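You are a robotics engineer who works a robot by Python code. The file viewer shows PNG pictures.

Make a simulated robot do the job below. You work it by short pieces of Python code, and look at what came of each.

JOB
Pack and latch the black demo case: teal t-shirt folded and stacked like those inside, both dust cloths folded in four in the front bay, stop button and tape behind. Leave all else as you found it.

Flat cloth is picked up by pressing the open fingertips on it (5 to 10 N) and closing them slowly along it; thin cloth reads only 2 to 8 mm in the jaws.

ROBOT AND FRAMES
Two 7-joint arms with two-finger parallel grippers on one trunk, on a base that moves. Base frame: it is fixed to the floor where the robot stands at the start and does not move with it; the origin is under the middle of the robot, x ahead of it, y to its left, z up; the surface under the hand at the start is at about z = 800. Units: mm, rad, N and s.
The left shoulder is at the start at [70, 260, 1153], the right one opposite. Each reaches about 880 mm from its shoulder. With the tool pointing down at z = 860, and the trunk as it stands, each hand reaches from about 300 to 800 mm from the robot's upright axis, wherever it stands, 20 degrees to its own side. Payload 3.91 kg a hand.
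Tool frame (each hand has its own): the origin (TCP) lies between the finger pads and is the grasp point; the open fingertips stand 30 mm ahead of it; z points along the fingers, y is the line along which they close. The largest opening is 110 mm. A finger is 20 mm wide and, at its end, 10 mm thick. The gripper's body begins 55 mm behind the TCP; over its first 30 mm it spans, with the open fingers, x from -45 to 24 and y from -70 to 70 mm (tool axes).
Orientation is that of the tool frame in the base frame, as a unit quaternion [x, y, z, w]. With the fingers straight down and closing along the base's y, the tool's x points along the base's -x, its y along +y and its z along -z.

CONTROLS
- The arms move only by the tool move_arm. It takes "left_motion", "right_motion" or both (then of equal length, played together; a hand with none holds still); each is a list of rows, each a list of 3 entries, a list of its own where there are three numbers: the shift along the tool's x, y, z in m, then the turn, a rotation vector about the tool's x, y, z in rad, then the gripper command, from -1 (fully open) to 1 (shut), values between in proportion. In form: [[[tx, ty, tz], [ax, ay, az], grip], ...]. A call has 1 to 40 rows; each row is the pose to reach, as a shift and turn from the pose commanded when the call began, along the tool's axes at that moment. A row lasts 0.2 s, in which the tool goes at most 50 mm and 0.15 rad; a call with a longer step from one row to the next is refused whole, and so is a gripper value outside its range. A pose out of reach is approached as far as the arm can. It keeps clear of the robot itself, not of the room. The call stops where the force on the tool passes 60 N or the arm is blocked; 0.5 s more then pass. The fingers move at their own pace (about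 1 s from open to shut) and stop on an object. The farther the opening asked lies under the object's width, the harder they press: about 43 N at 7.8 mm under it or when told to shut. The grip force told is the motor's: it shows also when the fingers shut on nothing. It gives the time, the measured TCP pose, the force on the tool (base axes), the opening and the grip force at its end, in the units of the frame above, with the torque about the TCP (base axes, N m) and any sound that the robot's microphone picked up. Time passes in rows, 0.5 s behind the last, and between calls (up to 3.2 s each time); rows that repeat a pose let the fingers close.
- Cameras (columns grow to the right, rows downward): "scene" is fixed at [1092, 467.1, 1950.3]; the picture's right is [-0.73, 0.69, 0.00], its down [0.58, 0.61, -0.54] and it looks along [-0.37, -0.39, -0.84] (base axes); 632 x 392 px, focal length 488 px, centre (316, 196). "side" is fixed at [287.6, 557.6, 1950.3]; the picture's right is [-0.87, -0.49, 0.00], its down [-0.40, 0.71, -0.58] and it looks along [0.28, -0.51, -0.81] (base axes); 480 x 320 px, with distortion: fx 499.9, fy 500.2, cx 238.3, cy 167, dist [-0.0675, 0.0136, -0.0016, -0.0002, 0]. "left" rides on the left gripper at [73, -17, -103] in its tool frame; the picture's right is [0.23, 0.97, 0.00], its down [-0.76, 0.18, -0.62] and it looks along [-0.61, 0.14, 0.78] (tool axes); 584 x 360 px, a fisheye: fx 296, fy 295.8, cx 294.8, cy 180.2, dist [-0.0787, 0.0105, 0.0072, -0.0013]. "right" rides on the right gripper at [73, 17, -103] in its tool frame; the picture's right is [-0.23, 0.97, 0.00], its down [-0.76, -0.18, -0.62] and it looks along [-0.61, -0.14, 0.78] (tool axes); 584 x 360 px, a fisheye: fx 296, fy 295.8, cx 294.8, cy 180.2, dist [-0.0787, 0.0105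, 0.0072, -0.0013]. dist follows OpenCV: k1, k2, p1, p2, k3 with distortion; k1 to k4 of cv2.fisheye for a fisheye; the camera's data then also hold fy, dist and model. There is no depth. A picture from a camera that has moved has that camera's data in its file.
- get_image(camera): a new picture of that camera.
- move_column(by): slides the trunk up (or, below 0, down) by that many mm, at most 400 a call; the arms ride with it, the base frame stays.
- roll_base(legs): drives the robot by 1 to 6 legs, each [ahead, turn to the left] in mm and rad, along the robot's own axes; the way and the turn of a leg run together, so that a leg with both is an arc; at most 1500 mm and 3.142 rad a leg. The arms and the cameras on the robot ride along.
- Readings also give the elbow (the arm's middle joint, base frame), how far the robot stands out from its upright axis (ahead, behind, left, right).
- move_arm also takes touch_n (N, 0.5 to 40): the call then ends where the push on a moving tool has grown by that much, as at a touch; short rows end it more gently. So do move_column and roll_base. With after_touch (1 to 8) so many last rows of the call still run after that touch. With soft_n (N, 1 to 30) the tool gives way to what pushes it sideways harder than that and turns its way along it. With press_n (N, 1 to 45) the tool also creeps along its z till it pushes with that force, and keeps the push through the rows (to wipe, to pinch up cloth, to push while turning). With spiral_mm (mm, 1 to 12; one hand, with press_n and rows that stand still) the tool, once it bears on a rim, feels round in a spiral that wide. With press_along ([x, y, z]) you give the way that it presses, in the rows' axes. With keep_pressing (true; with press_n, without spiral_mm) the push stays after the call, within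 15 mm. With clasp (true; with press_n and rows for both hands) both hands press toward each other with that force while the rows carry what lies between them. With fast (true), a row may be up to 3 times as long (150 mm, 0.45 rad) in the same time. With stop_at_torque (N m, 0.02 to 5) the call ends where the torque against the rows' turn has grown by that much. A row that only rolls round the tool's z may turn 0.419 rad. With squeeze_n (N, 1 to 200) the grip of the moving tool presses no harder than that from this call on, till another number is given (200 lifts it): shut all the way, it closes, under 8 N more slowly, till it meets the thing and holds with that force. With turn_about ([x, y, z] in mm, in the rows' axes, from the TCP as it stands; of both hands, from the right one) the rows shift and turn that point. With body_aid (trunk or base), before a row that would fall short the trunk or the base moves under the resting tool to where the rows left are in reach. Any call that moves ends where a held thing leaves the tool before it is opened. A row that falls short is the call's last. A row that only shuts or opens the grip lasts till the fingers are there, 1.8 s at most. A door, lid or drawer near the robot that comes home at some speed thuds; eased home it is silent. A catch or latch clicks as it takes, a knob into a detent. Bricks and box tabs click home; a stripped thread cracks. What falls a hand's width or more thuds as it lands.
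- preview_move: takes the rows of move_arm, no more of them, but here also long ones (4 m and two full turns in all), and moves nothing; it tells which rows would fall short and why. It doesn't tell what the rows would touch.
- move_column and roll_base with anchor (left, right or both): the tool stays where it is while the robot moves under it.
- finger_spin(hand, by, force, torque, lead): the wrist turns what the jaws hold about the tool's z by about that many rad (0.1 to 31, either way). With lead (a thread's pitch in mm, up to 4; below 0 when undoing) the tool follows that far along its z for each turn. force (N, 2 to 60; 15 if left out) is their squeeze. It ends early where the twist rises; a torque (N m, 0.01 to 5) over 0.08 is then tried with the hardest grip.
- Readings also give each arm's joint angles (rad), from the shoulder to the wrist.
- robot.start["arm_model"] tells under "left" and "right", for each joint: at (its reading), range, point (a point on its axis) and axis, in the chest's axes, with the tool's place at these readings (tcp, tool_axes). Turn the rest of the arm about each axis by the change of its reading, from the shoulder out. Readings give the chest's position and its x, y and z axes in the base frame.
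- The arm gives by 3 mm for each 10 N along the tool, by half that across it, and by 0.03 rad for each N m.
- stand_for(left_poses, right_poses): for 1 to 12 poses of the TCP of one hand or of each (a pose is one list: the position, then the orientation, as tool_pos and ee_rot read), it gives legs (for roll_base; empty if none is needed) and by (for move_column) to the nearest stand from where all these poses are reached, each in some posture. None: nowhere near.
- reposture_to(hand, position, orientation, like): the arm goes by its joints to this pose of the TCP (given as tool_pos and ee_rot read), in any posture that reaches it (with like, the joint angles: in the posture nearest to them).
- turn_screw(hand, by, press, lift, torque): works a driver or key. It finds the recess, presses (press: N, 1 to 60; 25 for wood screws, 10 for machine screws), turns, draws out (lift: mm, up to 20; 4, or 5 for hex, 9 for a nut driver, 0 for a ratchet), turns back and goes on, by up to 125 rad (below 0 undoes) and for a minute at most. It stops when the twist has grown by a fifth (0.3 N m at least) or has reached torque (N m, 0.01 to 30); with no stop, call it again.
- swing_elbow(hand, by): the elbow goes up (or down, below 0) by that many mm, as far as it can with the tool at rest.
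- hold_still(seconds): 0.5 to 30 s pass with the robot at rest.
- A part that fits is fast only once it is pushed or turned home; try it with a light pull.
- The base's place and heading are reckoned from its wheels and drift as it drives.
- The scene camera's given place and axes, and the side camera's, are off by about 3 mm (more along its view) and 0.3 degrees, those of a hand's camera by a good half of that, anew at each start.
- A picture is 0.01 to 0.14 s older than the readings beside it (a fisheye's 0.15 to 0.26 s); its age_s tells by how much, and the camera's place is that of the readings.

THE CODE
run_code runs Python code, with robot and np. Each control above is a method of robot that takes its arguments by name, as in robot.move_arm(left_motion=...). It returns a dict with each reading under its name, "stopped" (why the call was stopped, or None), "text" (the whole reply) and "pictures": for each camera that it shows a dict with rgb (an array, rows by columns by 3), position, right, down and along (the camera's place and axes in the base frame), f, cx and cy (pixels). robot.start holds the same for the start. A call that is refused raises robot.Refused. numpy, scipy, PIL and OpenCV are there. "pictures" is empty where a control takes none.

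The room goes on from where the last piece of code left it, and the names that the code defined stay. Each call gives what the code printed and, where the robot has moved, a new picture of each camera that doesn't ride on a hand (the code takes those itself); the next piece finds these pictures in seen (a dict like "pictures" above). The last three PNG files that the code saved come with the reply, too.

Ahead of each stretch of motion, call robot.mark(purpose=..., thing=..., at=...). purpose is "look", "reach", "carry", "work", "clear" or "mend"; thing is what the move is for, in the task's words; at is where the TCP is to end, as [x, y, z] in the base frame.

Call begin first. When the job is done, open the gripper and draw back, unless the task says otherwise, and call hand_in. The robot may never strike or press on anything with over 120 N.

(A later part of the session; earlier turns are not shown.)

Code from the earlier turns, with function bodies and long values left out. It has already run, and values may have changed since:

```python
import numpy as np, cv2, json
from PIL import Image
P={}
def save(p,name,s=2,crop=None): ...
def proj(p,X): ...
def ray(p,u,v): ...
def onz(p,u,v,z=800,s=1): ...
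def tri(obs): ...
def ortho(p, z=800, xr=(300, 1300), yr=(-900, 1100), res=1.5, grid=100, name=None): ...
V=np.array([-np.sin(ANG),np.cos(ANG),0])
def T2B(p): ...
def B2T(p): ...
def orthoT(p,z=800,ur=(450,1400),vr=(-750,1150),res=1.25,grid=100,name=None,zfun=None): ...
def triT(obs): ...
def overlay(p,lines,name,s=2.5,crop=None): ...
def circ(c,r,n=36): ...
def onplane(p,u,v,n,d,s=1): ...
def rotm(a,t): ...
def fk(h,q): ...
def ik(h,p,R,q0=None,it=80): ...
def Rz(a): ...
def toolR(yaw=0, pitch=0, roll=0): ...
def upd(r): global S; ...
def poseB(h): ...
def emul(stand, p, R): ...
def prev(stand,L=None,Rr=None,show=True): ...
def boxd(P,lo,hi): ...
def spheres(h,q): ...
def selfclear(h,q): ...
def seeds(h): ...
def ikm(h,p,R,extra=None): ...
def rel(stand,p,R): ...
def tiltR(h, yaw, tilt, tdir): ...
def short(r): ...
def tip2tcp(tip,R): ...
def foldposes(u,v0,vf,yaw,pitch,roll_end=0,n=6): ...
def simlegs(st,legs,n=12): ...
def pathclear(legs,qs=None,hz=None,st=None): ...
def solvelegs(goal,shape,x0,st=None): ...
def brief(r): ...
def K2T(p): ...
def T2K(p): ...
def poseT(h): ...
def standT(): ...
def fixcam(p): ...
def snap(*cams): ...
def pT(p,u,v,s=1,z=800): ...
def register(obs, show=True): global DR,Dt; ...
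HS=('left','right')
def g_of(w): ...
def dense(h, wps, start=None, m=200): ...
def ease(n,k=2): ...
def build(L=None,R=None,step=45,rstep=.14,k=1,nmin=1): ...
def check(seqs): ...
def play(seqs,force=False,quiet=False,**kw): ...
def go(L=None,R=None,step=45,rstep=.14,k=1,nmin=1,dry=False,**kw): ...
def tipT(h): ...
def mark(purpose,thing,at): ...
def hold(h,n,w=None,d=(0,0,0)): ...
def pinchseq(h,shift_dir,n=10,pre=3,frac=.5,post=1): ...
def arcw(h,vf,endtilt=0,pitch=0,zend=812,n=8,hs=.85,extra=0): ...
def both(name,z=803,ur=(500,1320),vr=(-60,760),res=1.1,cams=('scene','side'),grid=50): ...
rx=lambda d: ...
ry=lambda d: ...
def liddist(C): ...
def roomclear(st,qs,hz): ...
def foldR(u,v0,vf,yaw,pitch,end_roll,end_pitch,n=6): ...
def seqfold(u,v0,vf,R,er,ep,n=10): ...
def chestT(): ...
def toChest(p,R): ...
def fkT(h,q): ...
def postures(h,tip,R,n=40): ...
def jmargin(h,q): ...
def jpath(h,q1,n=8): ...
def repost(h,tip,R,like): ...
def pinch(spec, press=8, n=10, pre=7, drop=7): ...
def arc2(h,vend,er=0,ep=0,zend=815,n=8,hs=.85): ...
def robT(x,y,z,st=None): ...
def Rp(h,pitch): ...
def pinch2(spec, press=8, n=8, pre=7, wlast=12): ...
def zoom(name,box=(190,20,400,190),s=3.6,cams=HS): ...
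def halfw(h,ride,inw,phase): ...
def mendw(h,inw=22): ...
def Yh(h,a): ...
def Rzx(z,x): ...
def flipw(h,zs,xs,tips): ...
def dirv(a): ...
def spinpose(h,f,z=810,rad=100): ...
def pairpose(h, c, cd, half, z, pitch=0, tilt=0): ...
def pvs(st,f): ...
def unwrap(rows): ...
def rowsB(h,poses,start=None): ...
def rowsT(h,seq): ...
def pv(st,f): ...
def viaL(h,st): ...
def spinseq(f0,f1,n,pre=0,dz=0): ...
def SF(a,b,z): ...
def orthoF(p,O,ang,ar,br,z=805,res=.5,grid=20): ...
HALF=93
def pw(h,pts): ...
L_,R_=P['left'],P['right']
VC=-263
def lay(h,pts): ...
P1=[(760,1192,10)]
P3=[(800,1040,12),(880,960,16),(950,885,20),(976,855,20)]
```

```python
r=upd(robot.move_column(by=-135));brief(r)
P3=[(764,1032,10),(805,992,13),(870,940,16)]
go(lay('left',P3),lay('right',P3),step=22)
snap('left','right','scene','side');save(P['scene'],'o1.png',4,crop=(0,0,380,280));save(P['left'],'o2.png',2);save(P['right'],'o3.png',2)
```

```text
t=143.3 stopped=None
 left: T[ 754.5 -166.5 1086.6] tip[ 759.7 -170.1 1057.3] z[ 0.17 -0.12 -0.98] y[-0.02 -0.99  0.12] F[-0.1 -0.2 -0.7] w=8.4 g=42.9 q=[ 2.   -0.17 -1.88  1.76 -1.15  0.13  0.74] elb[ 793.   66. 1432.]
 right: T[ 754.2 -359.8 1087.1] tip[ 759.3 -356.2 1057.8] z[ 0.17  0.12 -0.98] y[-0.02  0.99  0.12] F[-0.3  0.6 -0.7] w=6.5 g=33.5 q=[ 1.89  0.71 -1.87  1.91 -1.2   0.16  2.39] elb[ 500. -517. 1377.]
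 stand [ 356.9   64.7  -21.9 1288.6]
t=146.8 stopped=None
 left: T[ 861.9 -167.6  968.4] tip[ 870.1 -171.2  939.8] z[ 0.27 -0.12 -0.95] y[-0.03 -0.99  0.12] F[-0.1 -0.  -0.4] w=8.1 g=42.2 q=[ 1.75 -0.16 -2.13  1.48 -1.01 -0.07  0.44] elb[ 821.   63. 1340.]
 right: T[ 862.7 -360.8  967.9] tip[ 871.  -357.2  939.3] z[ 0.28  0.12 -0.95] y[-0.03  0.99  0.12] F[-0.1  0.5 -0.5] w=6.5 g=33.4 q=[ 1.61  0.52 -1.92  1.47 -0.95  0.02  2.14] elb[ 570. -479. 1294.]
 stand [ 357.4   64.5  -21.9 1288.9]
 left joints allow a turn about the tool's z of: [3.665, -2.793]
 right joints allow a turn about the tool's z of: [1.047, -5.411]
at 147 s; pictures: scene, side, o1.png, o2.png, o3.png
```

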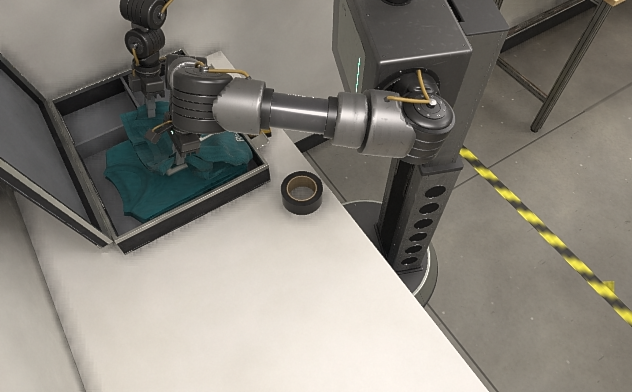

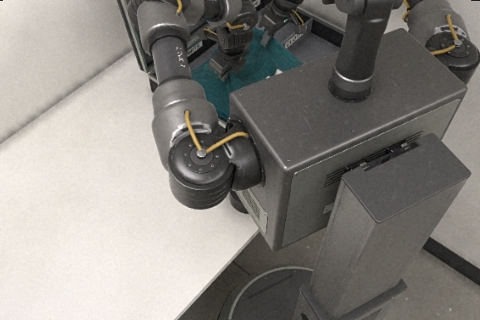

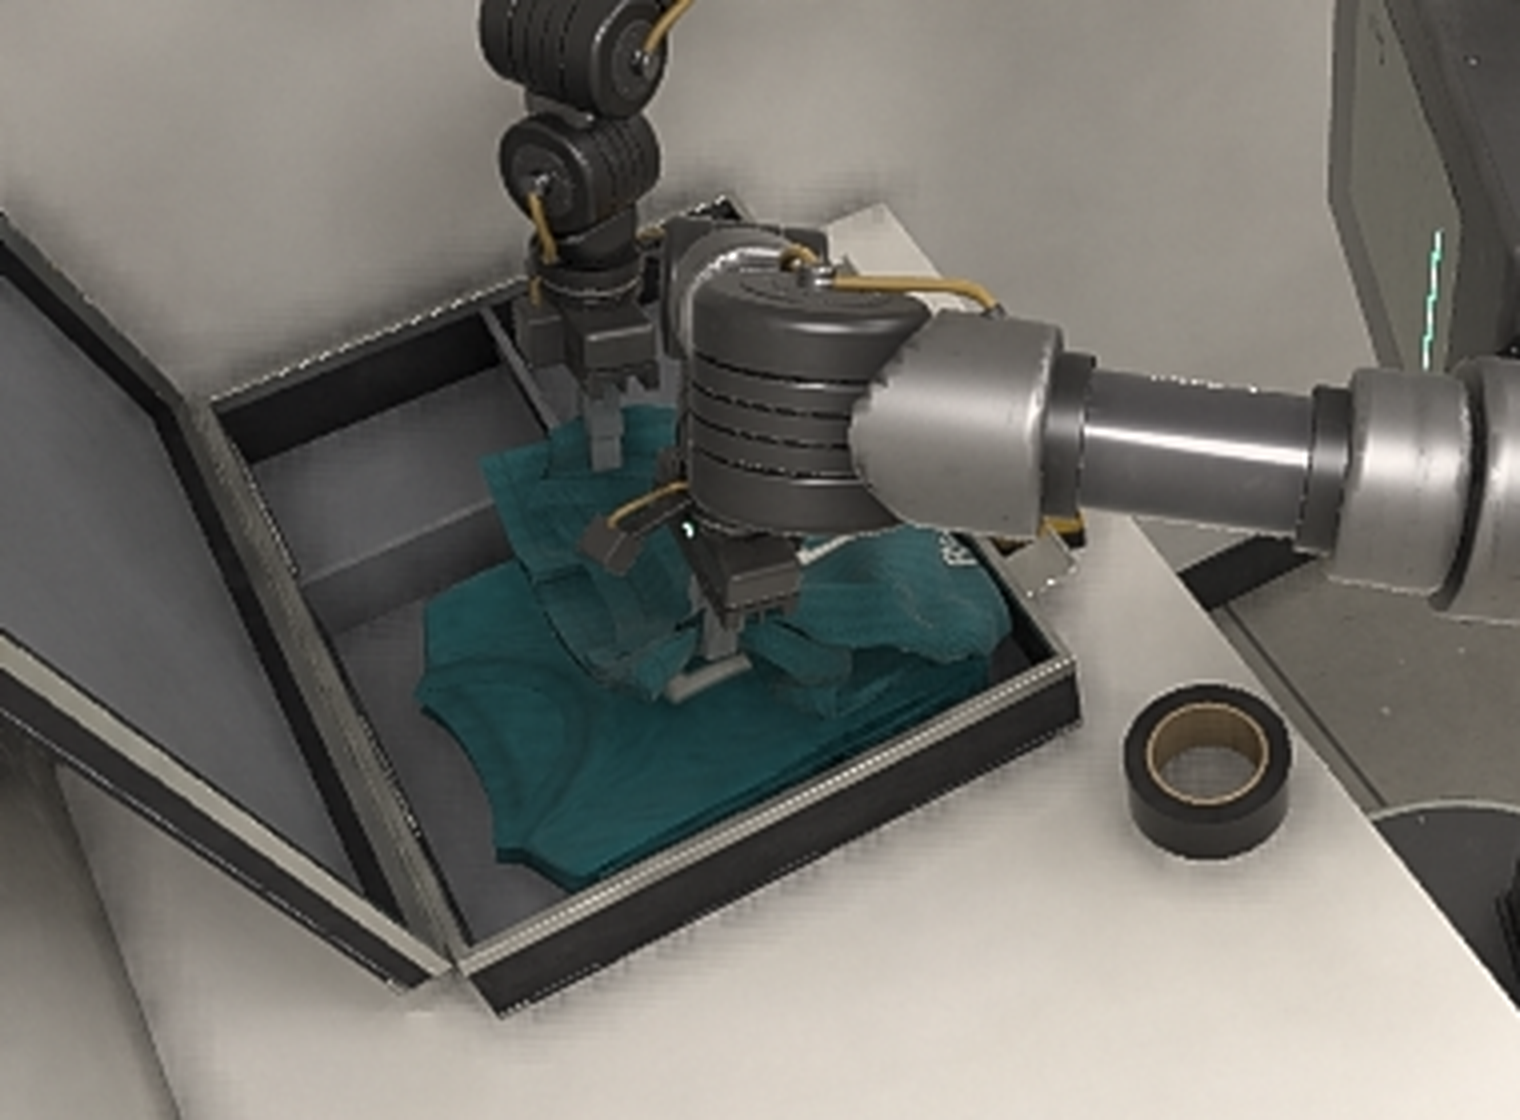

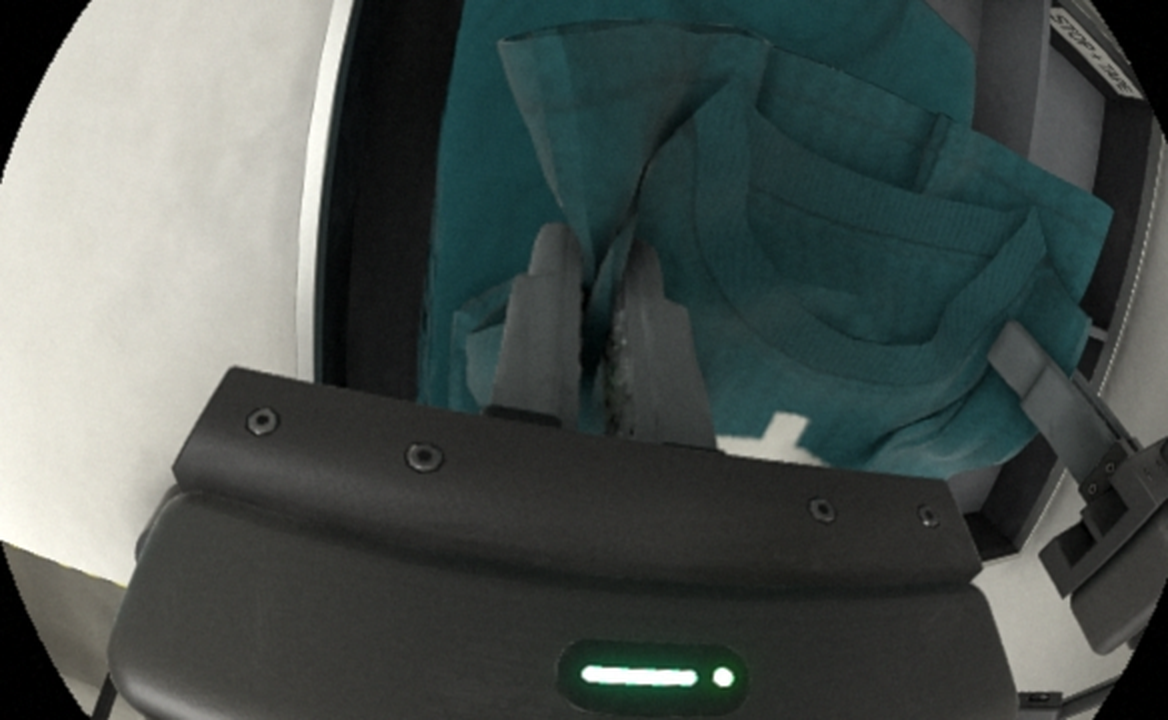

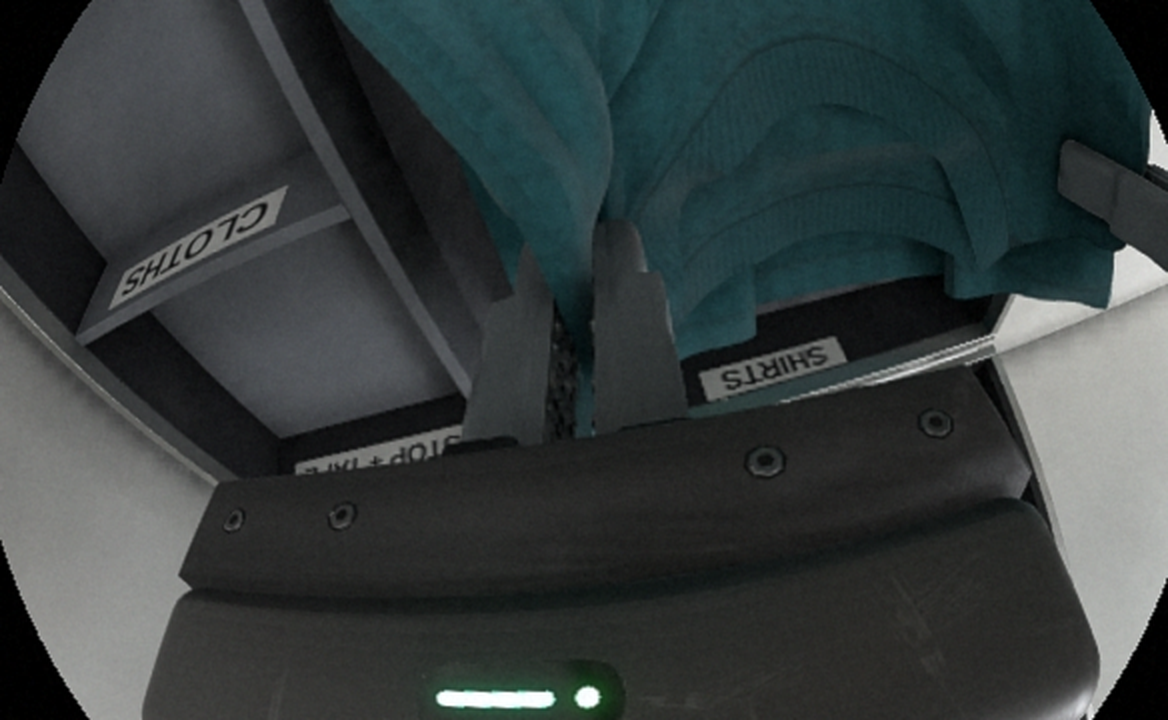

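```python
P3=[(940,890,17),(984,858,17)]
go(lay('left',P3),lay('right',P3),step=18)
snap('left','right','scene','side');save(P['scene'],'o1.png',5,crop=(30,30,330,280));zoom('o2.png',(20,0,560,260),1.45)
both('o3.png',z=855,ur=(620,1140),vr=(-660,-50),res=.8)
```

```text
t=149.6 stopped=None
 left: T[ 974.  -166.9  888.1] tip[ 982.7 -170.6  859.6] z[ 0.29 -0.12 -0.95] y[-0.04 -0.99  0.12] F[-1.6 -0.2  2.1] w=8.1 g=42.9 q=[ 1.48 -0.15 -2.12  0.89 -0.95 -0.03 -0.07] elb[ 825.   67. 1239.]
 right: T[ 973.9 -359.5  889.5] tip[ 982.5 -355.7  861. ] z[ 0.29  0.13 -0.95] y[-0.04  0.99  0.12] F[-2.2  0.5  2. ] w=6.5 g=33.0 q=[ 1.42  0.08 -2.07  0.54 -0.82  0.4   1.86] elb[ 659. -343. 1215.]
 stand [ 356.1   65.2  -21.9 1287.8]
 left joints allow a turn about the tool's z of: [3.142, -5.585]
 right joints allow a turn about the tool's z of: [1.396, -5.236]
at 150 s; pictures: scene, side, o1.png, o2.png, o3.png
```

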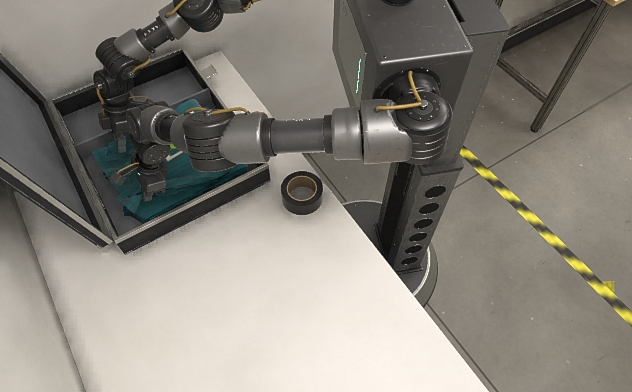

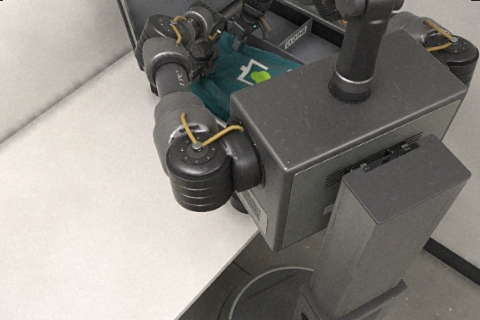

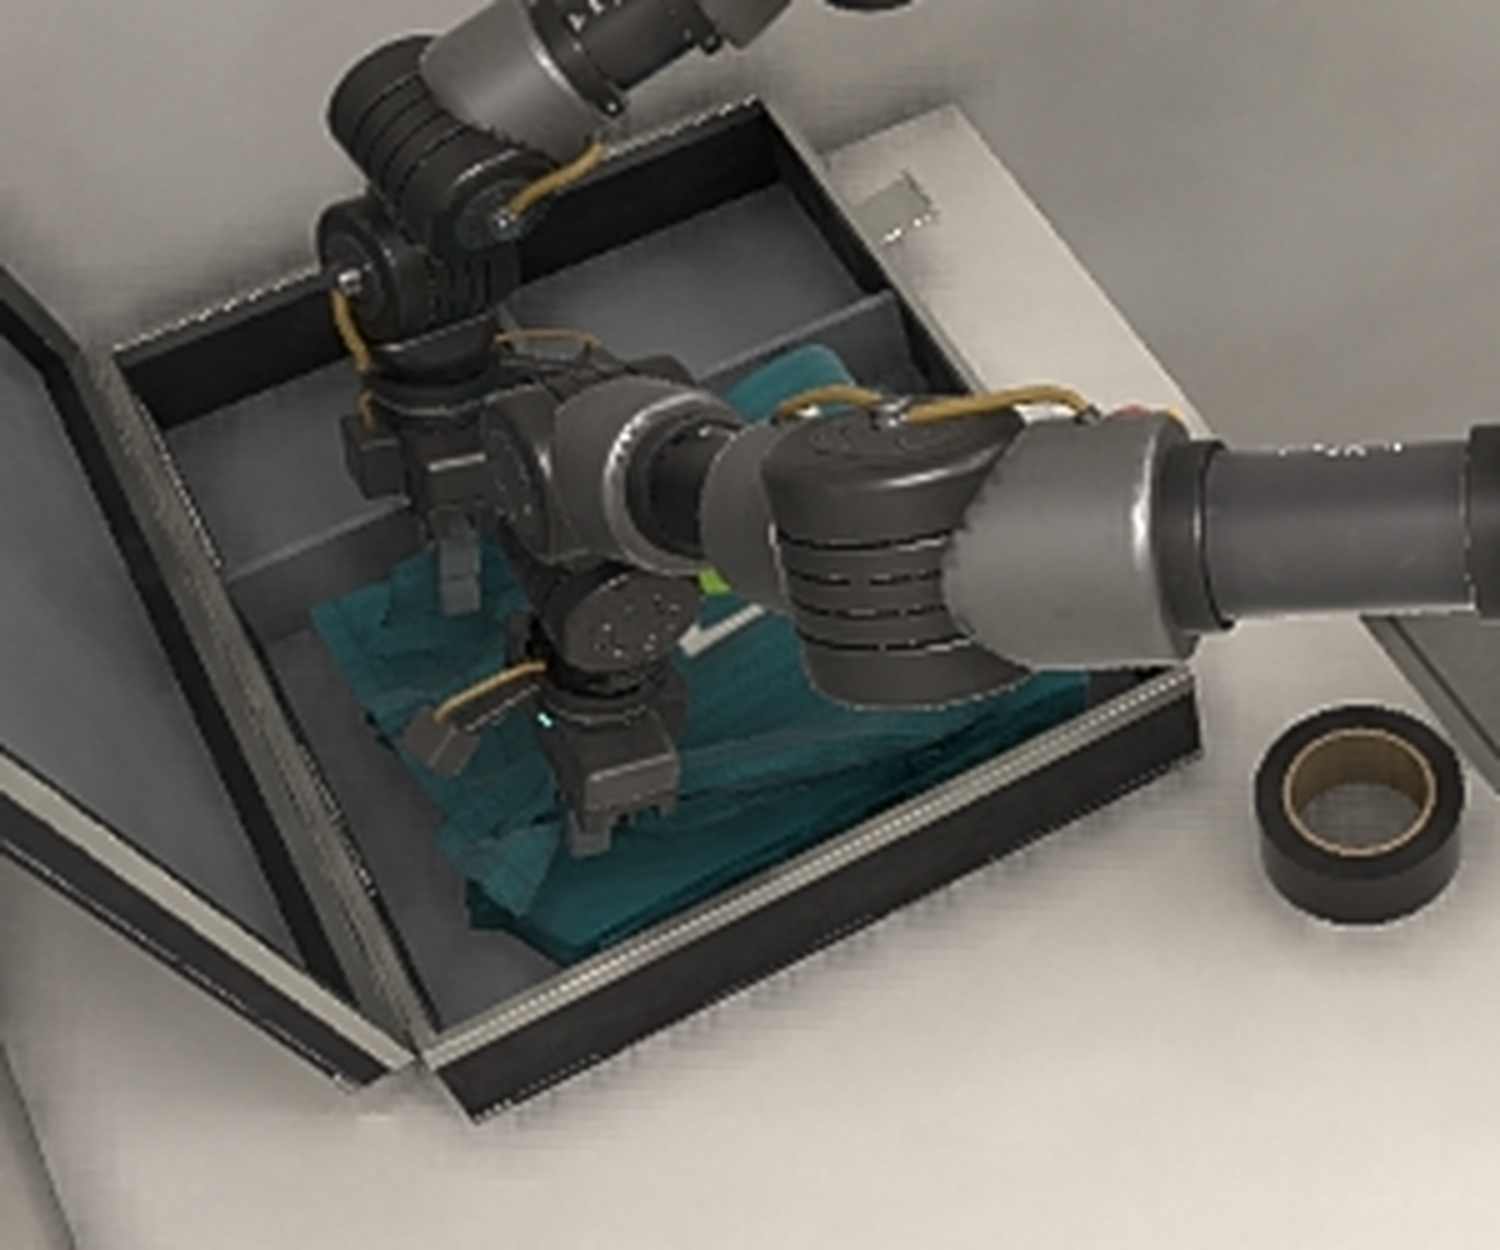

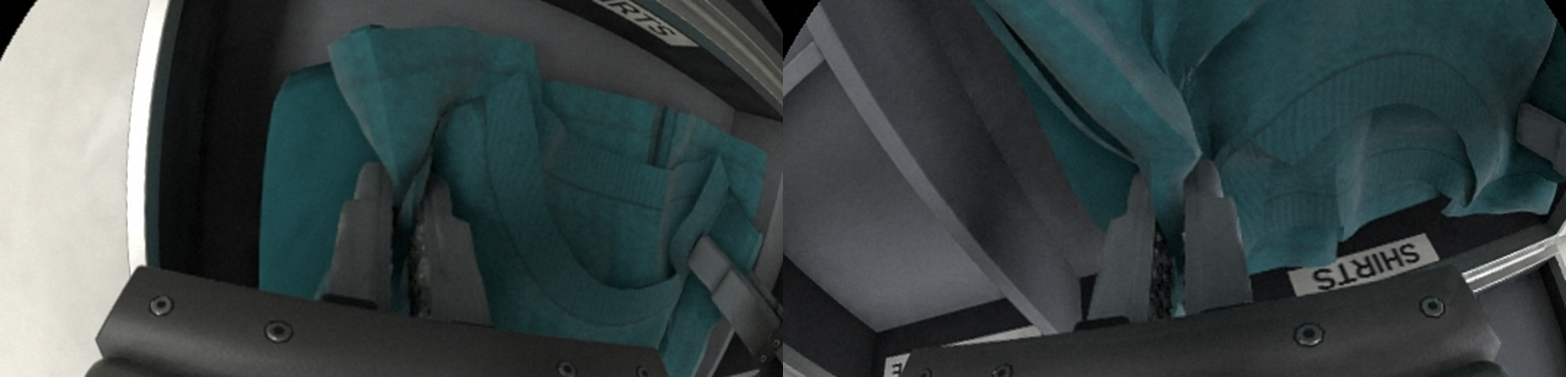

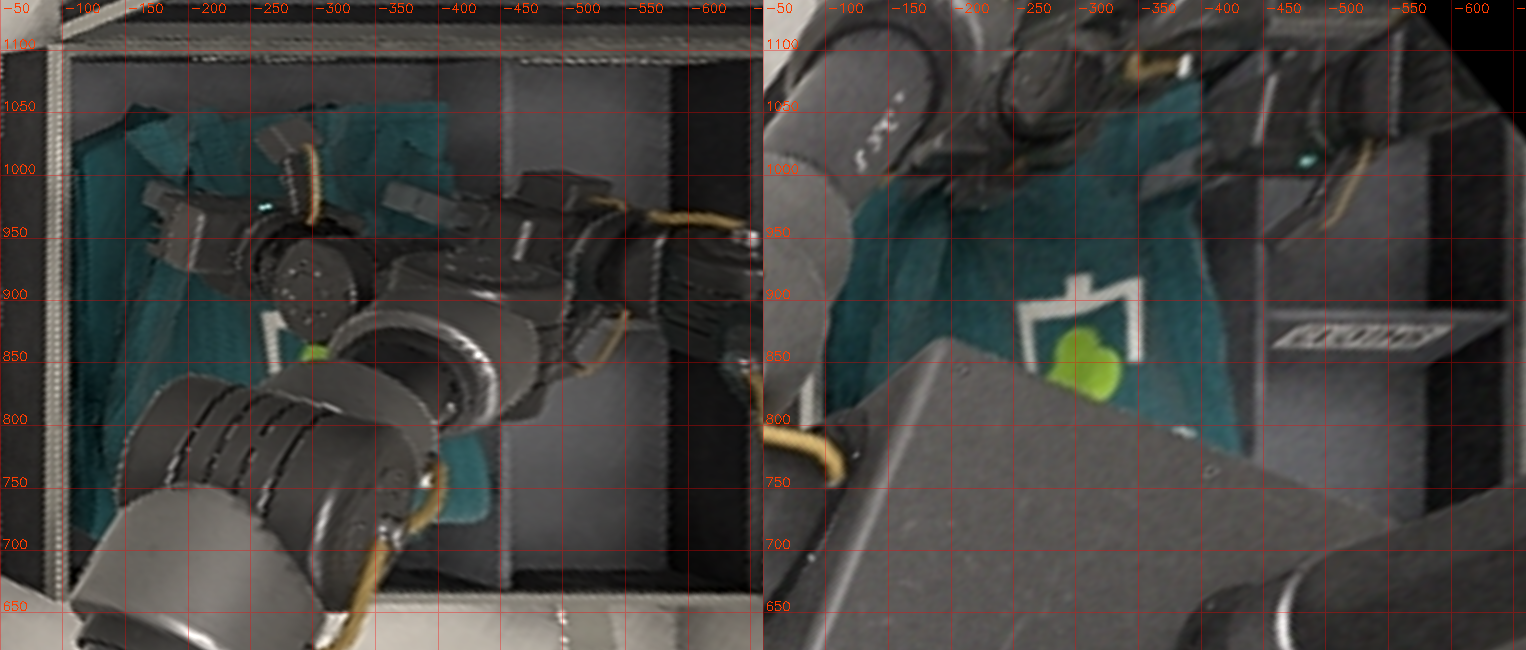

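```python
W={}
for h in HS:
    sg=1 if h=='left' else -1;t=tipT(h);_,R=poseT(h)
    W[h]=[(t+[0,sg*6,1],R,20,2),(t+[0,sg*8,1],R,22,2),(t+[-2,sg*40,1],R,18,3.5),(t+[-8,sg*44,30],R,18,1.5)]
mark('clear','teal t-shirt',(900,-265,990))
go(W['left'],W['right'],nmin=10,k=0)
snap('left','right','scene','side');save(P['scene'],'o1.png',5,crop=(30,30,330,280));zoom('o2.png',(20,0,560,260),1.45)
```

```text
t=152.2 stopped=None
 left: T[ 966.4 -122.8  916.5] tip[ 975.2 -126.5  888.1] z[ 0.29 -0.12 -0.95] y[-0.04 -0.99  0.12] F[-0.5 -0.6 -0.5] w=18.6 g=0.9 q=[ 1.56  0.02 -2.06  1.22 -0.99 -0.14  0.03] elb[ 858.  119. 1271.]
 right: T[ 967.  -403.7  917.6] tip[ 975.7 -399.9  889.2] z[ 0.29  0.12 -0.95] y[-0.04  0.99  0.12] F[-0.3  0.6  0. ] w=17.8 g=0.0 q=[ 1.46  0.15 -2.05  0.54 -0.87  0.43  1.78] elb[ 651. -367. 1233.]
 stand [ 356.8   64.8  -21.9 1287.6]
 left joints allow a turn about the tool's z of: [3.316, -3.491]
 right joints allow a turn about the tool's z of: [1.396, -5.236]
at 153 s; pictures: scene, side, o1.png, o2.png
```

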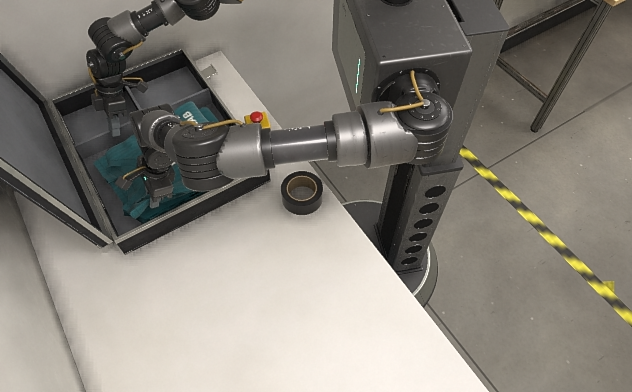

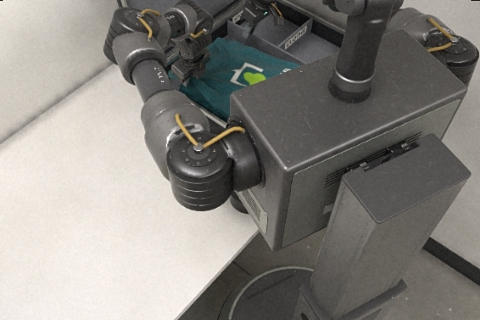

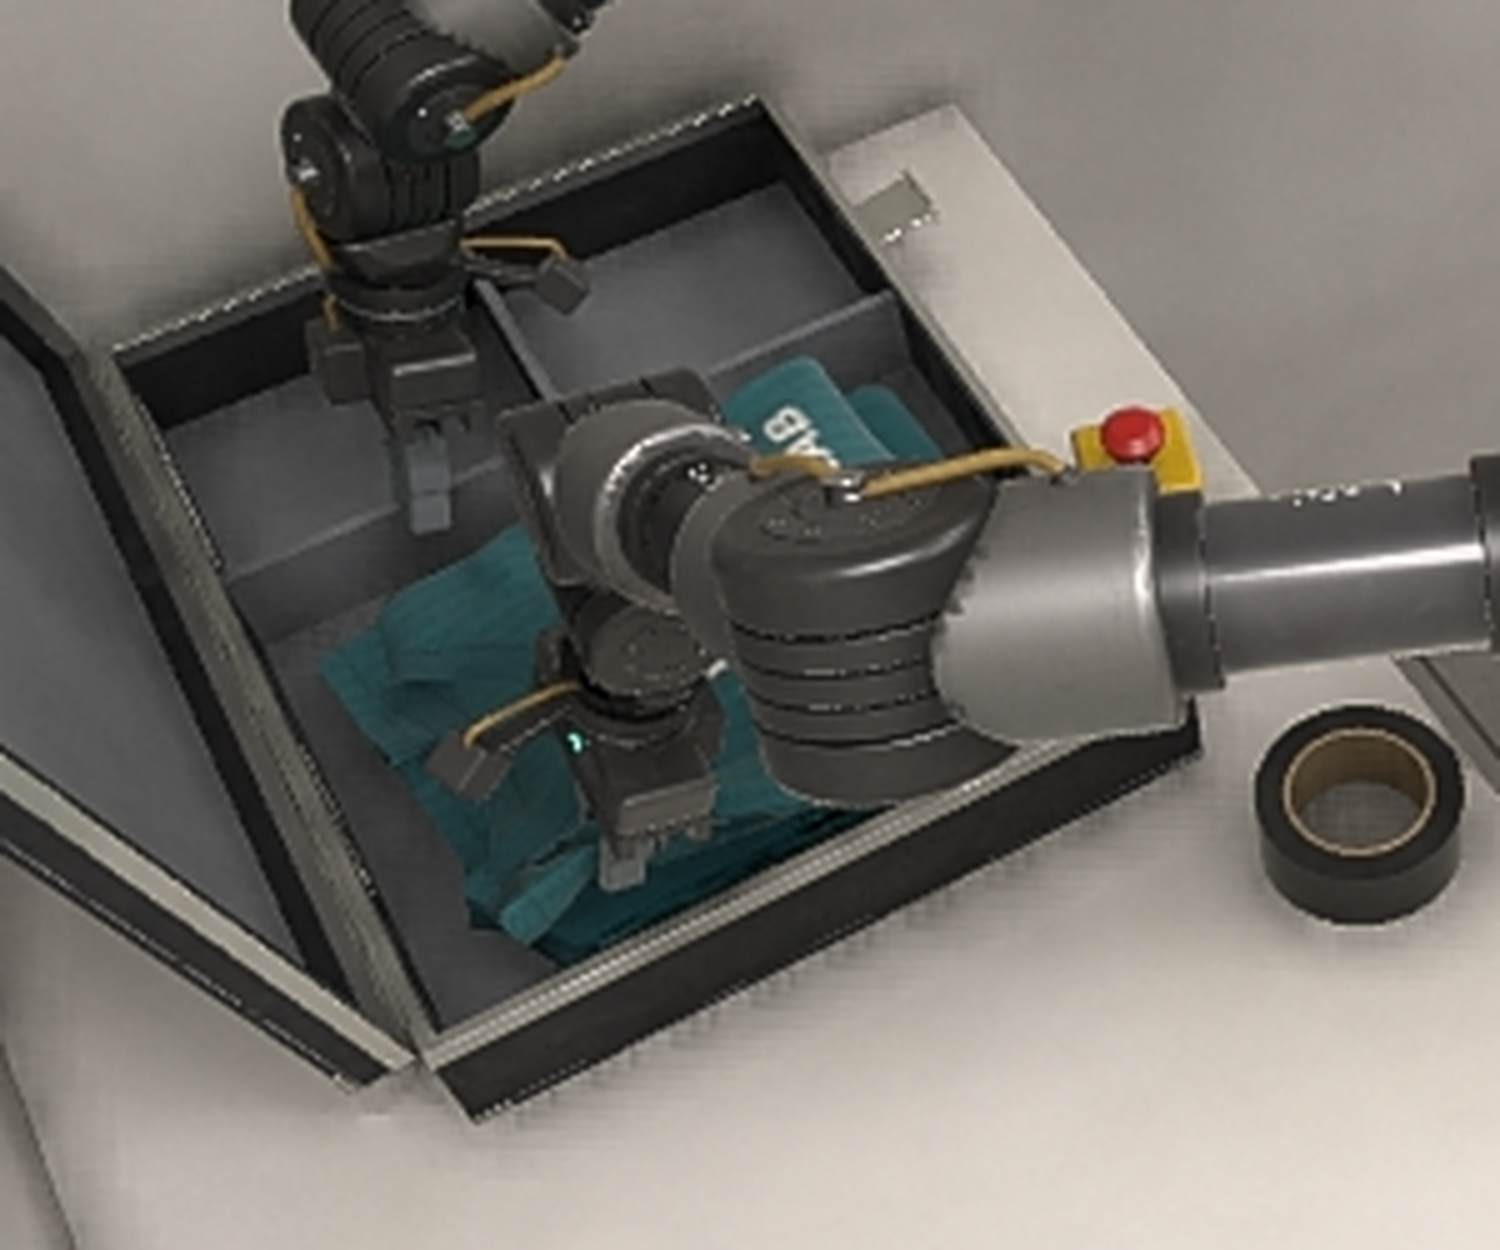

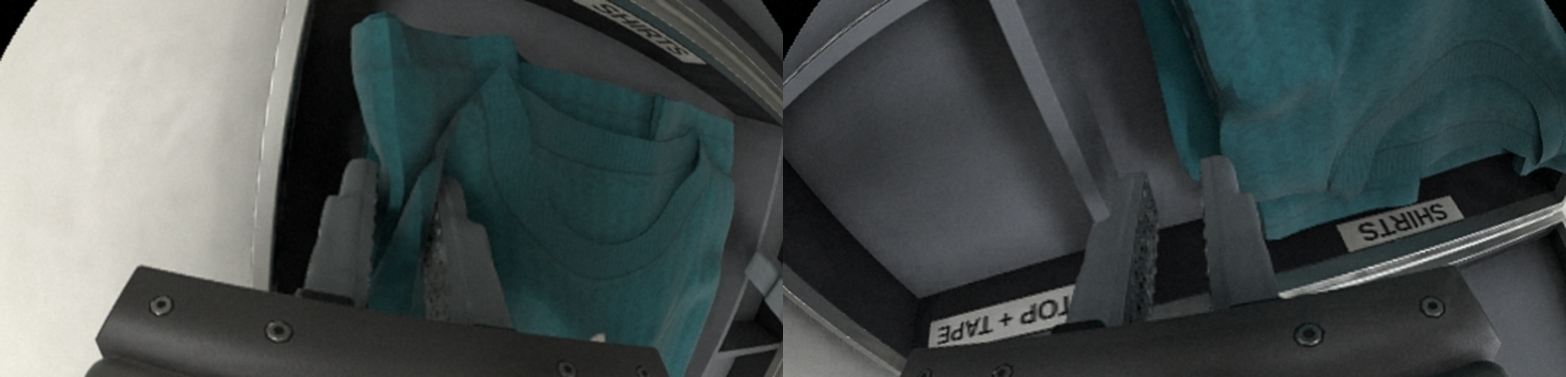

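```python
tl=tipT('left');_,R=poseT('left');tr=tipT('right');_,R2=poseT('right')
Lw=[(tl+[0,-4,2],R,50,2),(tl+[0,-4,4],R,56,1.5),(tl+[-30,10,90],R,60,2),((880,0,1010),toolR(180,0),70,3)]
Rw=[(tr+[-20,5,30],R2,50,2),(tr+[-60,20,80],R2,56,1.5),(tr+[-110,40,110],None,60,2),((800,-290,1020),toolR(0,5),70,3)]
go(Lw,Rw,nmin=9,k=0)
snap('left','right','scene','side');save(P['scene'],'o1.png',5,crop=(30,30,330,280));save(P['left'],'o2.png',2);save(P['right'],'o3.png',2)
```

```text
t=156.1 stopped=None
 left: T[ 881.6    1.1 1039.6] tip[ 881.4    1.1 1009.6] z[-0.01 -0.   -1.  ] y[ 0. -1.  0.] F[ 0.1 -0.1 -0.2] w=69.9 g=0.1 q=[ 1.85  0.31 -1.96  1.79 -1.22  0.19  0.28] elb[ 881.  227. 1378.]
 right: T[ 797.7 -288.  1049.7] tip[ 800.2 -288.  1019.8] z[ 0.08  0.   -1.  ] y[-0.  1.  0.] F[-0.1  0.1  0. ] w=70.2 g=0.1 q=[ 1.84  0.39 -1.93  1.77 -1.23  0.13  2.56] elb[ 596. -439. 1376.]
 stand [ 357.3   64.   -21.9 1289.2]
 left joints allow a turn about the tool's z of: [3.491, -2.793]
 right joints allow a turn about the tool's z of: [0.349, -5.76]
at 156 s; pictures: scene, side, o1.png, o2.png, o3.png
```

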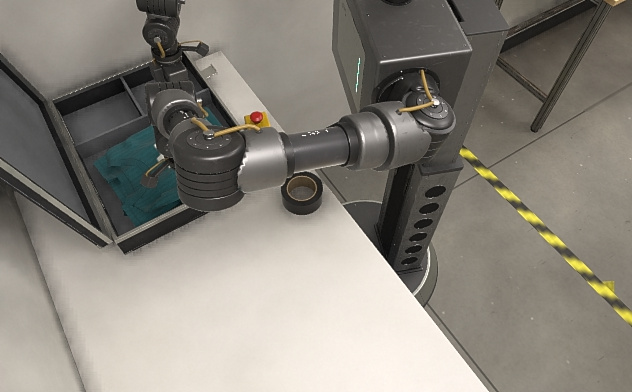

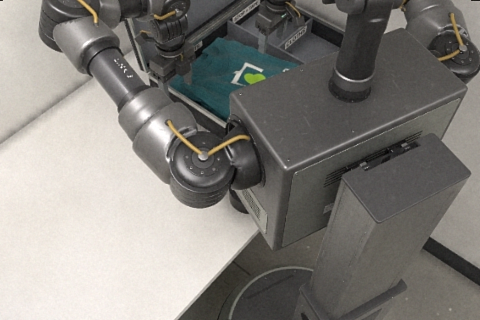

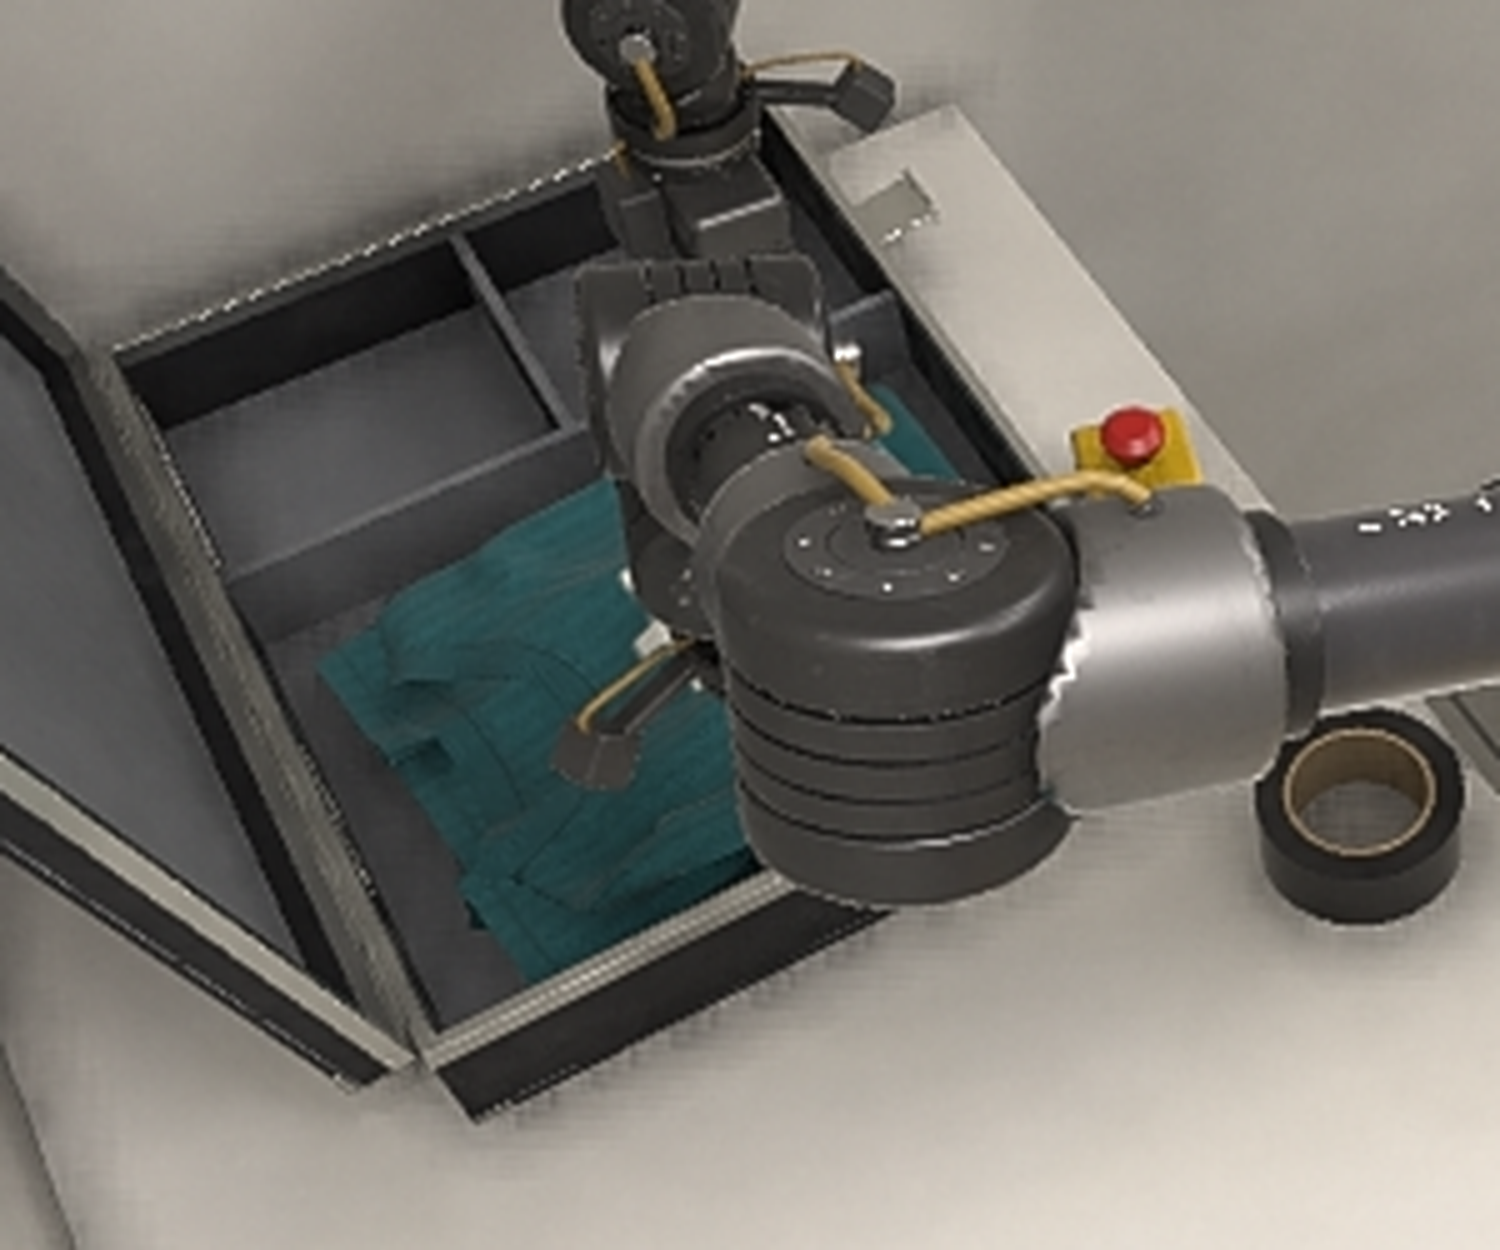

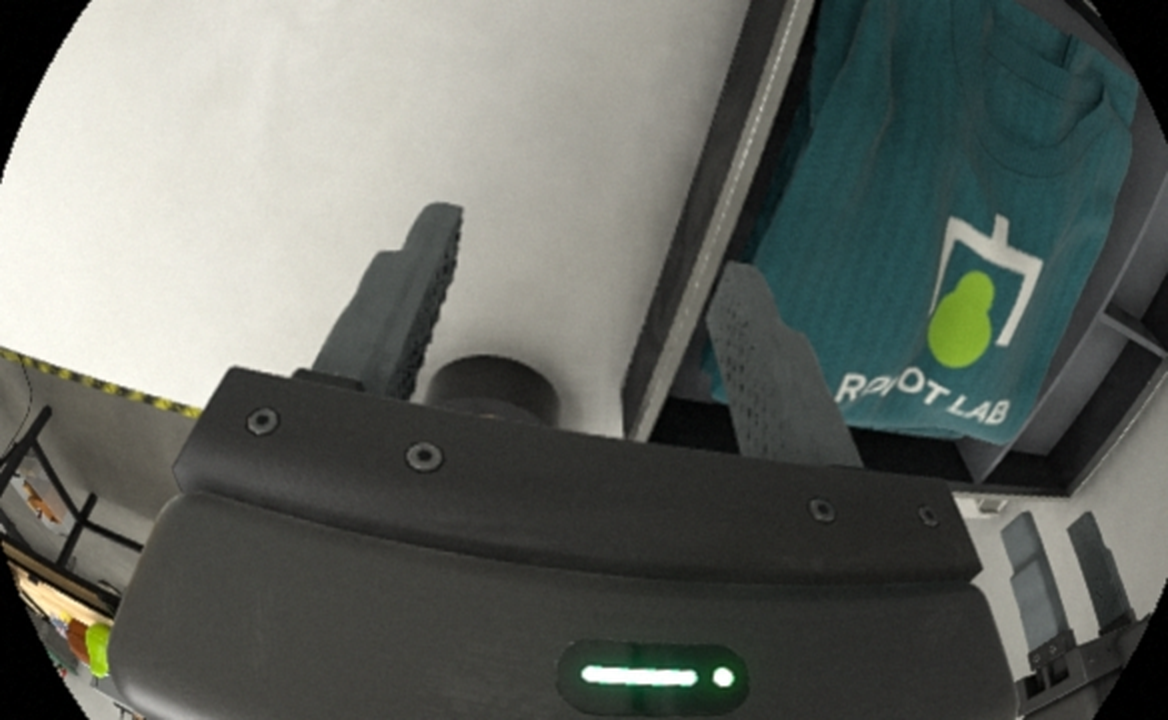

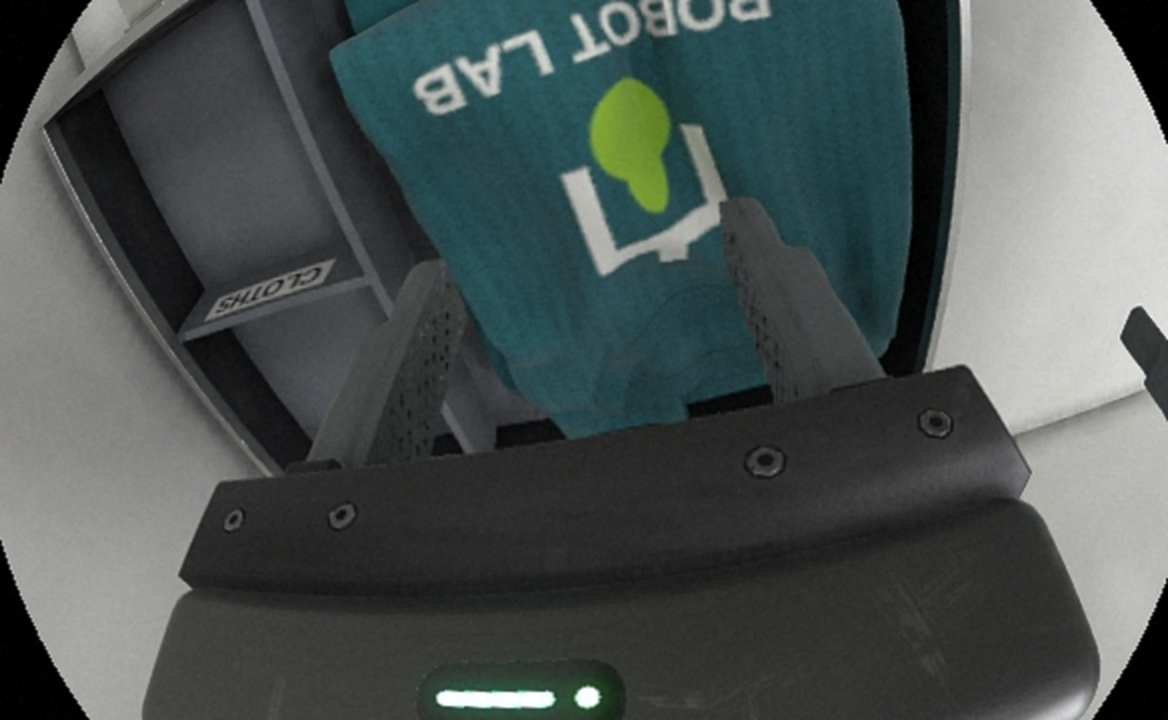

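```python
L_,R_=P['left'],P['right']
print('blob',triT([(L_,960,335,2),(R_,630,130,2)]),'icon R corner',triT([(L_,1042,262,2),(R_,603,275,2)]),'B',triT([(L_,1000,415,2),(R_,432,97,2)]),'fold R corner',triT([(L_,1012,442,2),(R_,332,50,2)]))
print('divider junction',triT([(R_,372,280,2),(P['scene'],30*5+575,30*5+428,5)]),'divider at wall',triT([(R_,181,337,2),(P['scene'],30*5+455,30*5+235,5),(L_,1165,355,2)]))
ims=[orthoT(p,z=865,ur=(640,1120),vr=(-470,-60),res=.8,grid=50) for p in (P['scene'],R_,L_)]
Image.fromarray(np.hstack(ims)).save('o1.png')
```

```text
blob (array([ 822.3, -270.2,  872.9]), [0.4, 0.4]) icon R corner (array([ 899. , -300.6,  881.2]), [0.9, 0.9]) B (array([ 774.9, -353.2,  887.3]), [1.6, 1.6]) fold R corner (array([ 740.1, -400.8,  879.5]), [6.2, 6.2])
divider junction (array([ 879.1, -440.7,  866.1]), [2.2, 2.2]) divider at wall (array([ 879.8, -641.7,  855.7]), [3.1, 5.0, 3.2])
at 156 s; pictures: o1.png
```

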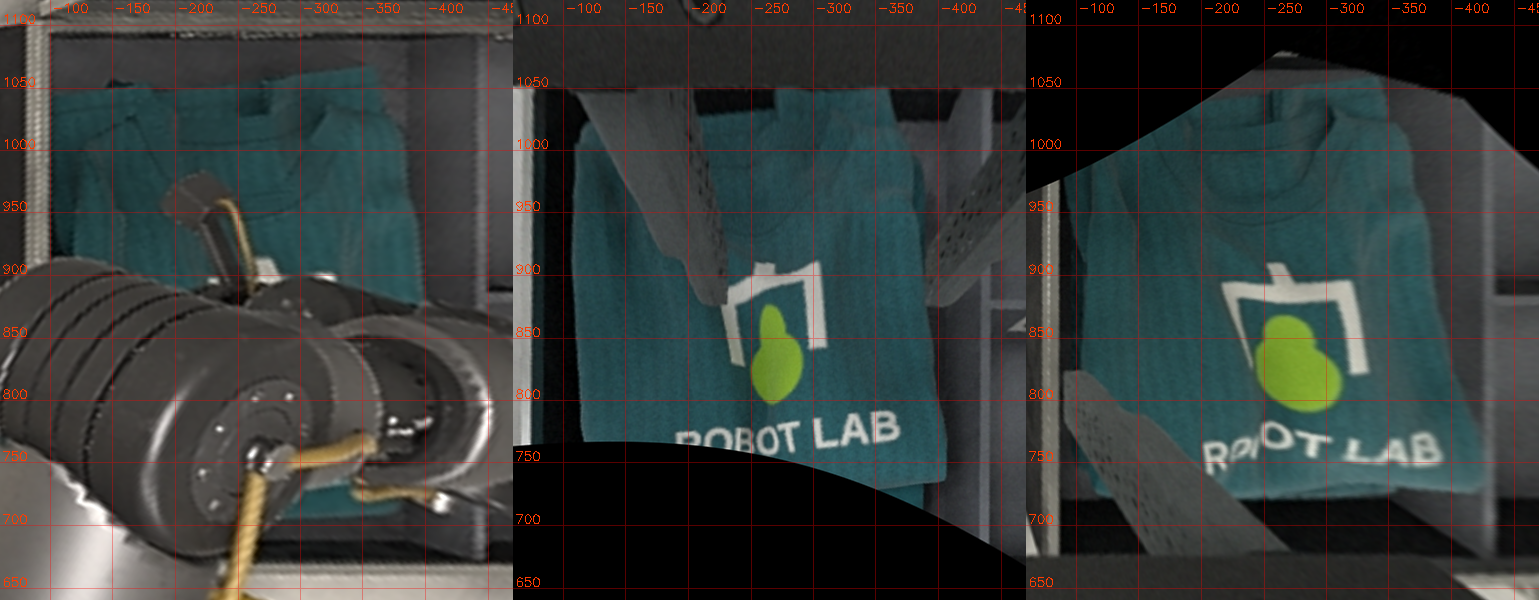

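```python
print([pT(P['left'],*q,2,0).round() for q in [(46,408),(93,496)]])
def midR(h,pitch): return ry(pitch)@toolR(-90 if h=='left' else 90)
def ypath(h):
    v=1012 if h=='left' else 754
    return [((722,v,860),midR(h,0)),((722,v,802),midR(h,0)),((760,v,900),midR(h,5)),((815,v,975),midR(h,25)),((800,v,950),midR(h,35)),((730,v,890),midR(h,42)),((660,v,822),midR(h,48)),((620,v,830),midR(h,48))]
for st in [(180,720,15,-36),(150,760,10,-36),(180,800,7,-36),(200,740,12,0)]:
    print(st,pvs(st,lambda h:[(robT(500,150 if h=='left' else -170,950,st),toolR(st[2]+(-120 if h=='left' else 60)))]+ypath(h)))
legs=solvelegs((180,760,10),lambda x:[[-200,x[0]],[120,x[1]],[x[2],0],[140,x[3]]],[1.0,.9,400,-1.4]);print(legs,pathclear(legs))
print(np.round(simlegs(standT(),legs,2)))
```

```text
[array([-762., 2126.,    0.]), array([-1409.,  2121.,     0.])]
(180, 720, 15, -36) right hand would fall short: row 8, 9 (row 8: joint 2, 3, 5 at its end (1 is at the shoulder); short by 16.0 mm and 0.017 rad
(150, 760, 10, -36) right hand would fall short: row 9 (row 9: joint 3, 5 at its end (1 is at the shoulder); short by 30.0 mm and 0.0 rad
(180, 800, 7, -36) right hand would fall short: row 8, 9 (row 8: joint 3, 5 at its end (1 is at the shoulder); short by 22.0 mm and 0.035 rad
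(200, 740, 12, 0) right hand would fall short: row 8, 9 (row 8: joint 2, 3, 5 at its end (1 is at the shoulder); short by 32.0 mm and 0.035 rad
[[-200.0, 1.1142], [120.0, 1.0269], [525.9, 0.0], [140.0, -1.5846]] (array([180., 760.,  10.]), {'wallR': 134, 'wallB': 305, 'lid': 176, 'col': 191, 'legs': 167})
[[357.  64. -22.]
 [258.  74.  10.]
 [168.  31.  42.]
 [201.  81.  71.]
 [205. 141. 101.]
 [156. 399. 101.]
 [107. 657. 101.]
 [121. 726.  55.]
 [180. 763.  10.]]
at 156 s; pictures: scene, side
```

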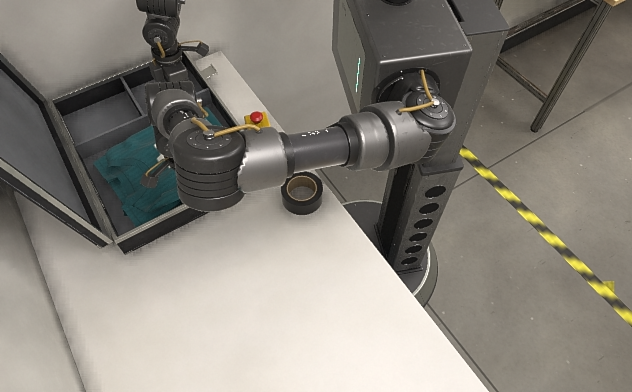

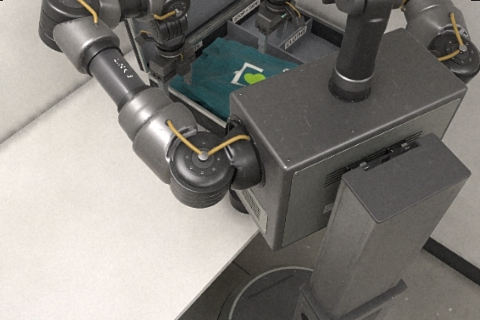

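```python
def ypath(h):
    v=1012 if h=='left' else 754
    o=[((722,v,860),midR(h,0)),((722,v,802),midR(h,0)),((770,v,900),midR(h,5)),((870,v,975),midR(h,25)),((860,v,950),midR(h,35)),((795,v,890),midR(h,42)),((725,v,822),midR(h,48)),((695,v,835),midR(h,48))]
    if h=='right': o+=[((760,830,900),toolR(150)),((795,885,802),toolR(180))]
    else: o+=[((720,1100,930),toolR(-90)),((720,1150,950),toolR(-90))]
    return o
for st in [(200,760,10,0),(190,780,10,0),(190,740,14,0),(180,760,10,0)]:
    print(st,pvs(st,lambda h:[(robT(500,150 if h=='left' else -170,950,st),toolR(st[2]+(-120 if h=='left' else 60)))]+ypath(h)))
```

```text
(200, 760, 10, 0) right hand would fall short: row 9 (row 9: joint 3, 5 at its end (1 is at the shoulder); short by 5.0 mm and 0.0 rad
(190, 780, 10, 0) every row is in reach
(190, 740, 14, 0) every row is in reach
(180, 760, 10, 0) right hand would fall short: row 11 (row 11: joint 2, 3 at its end (1 is at the shoulder); short by 19.0 mm and 0.087 rad
at 156 s; pictures: scene, side
```

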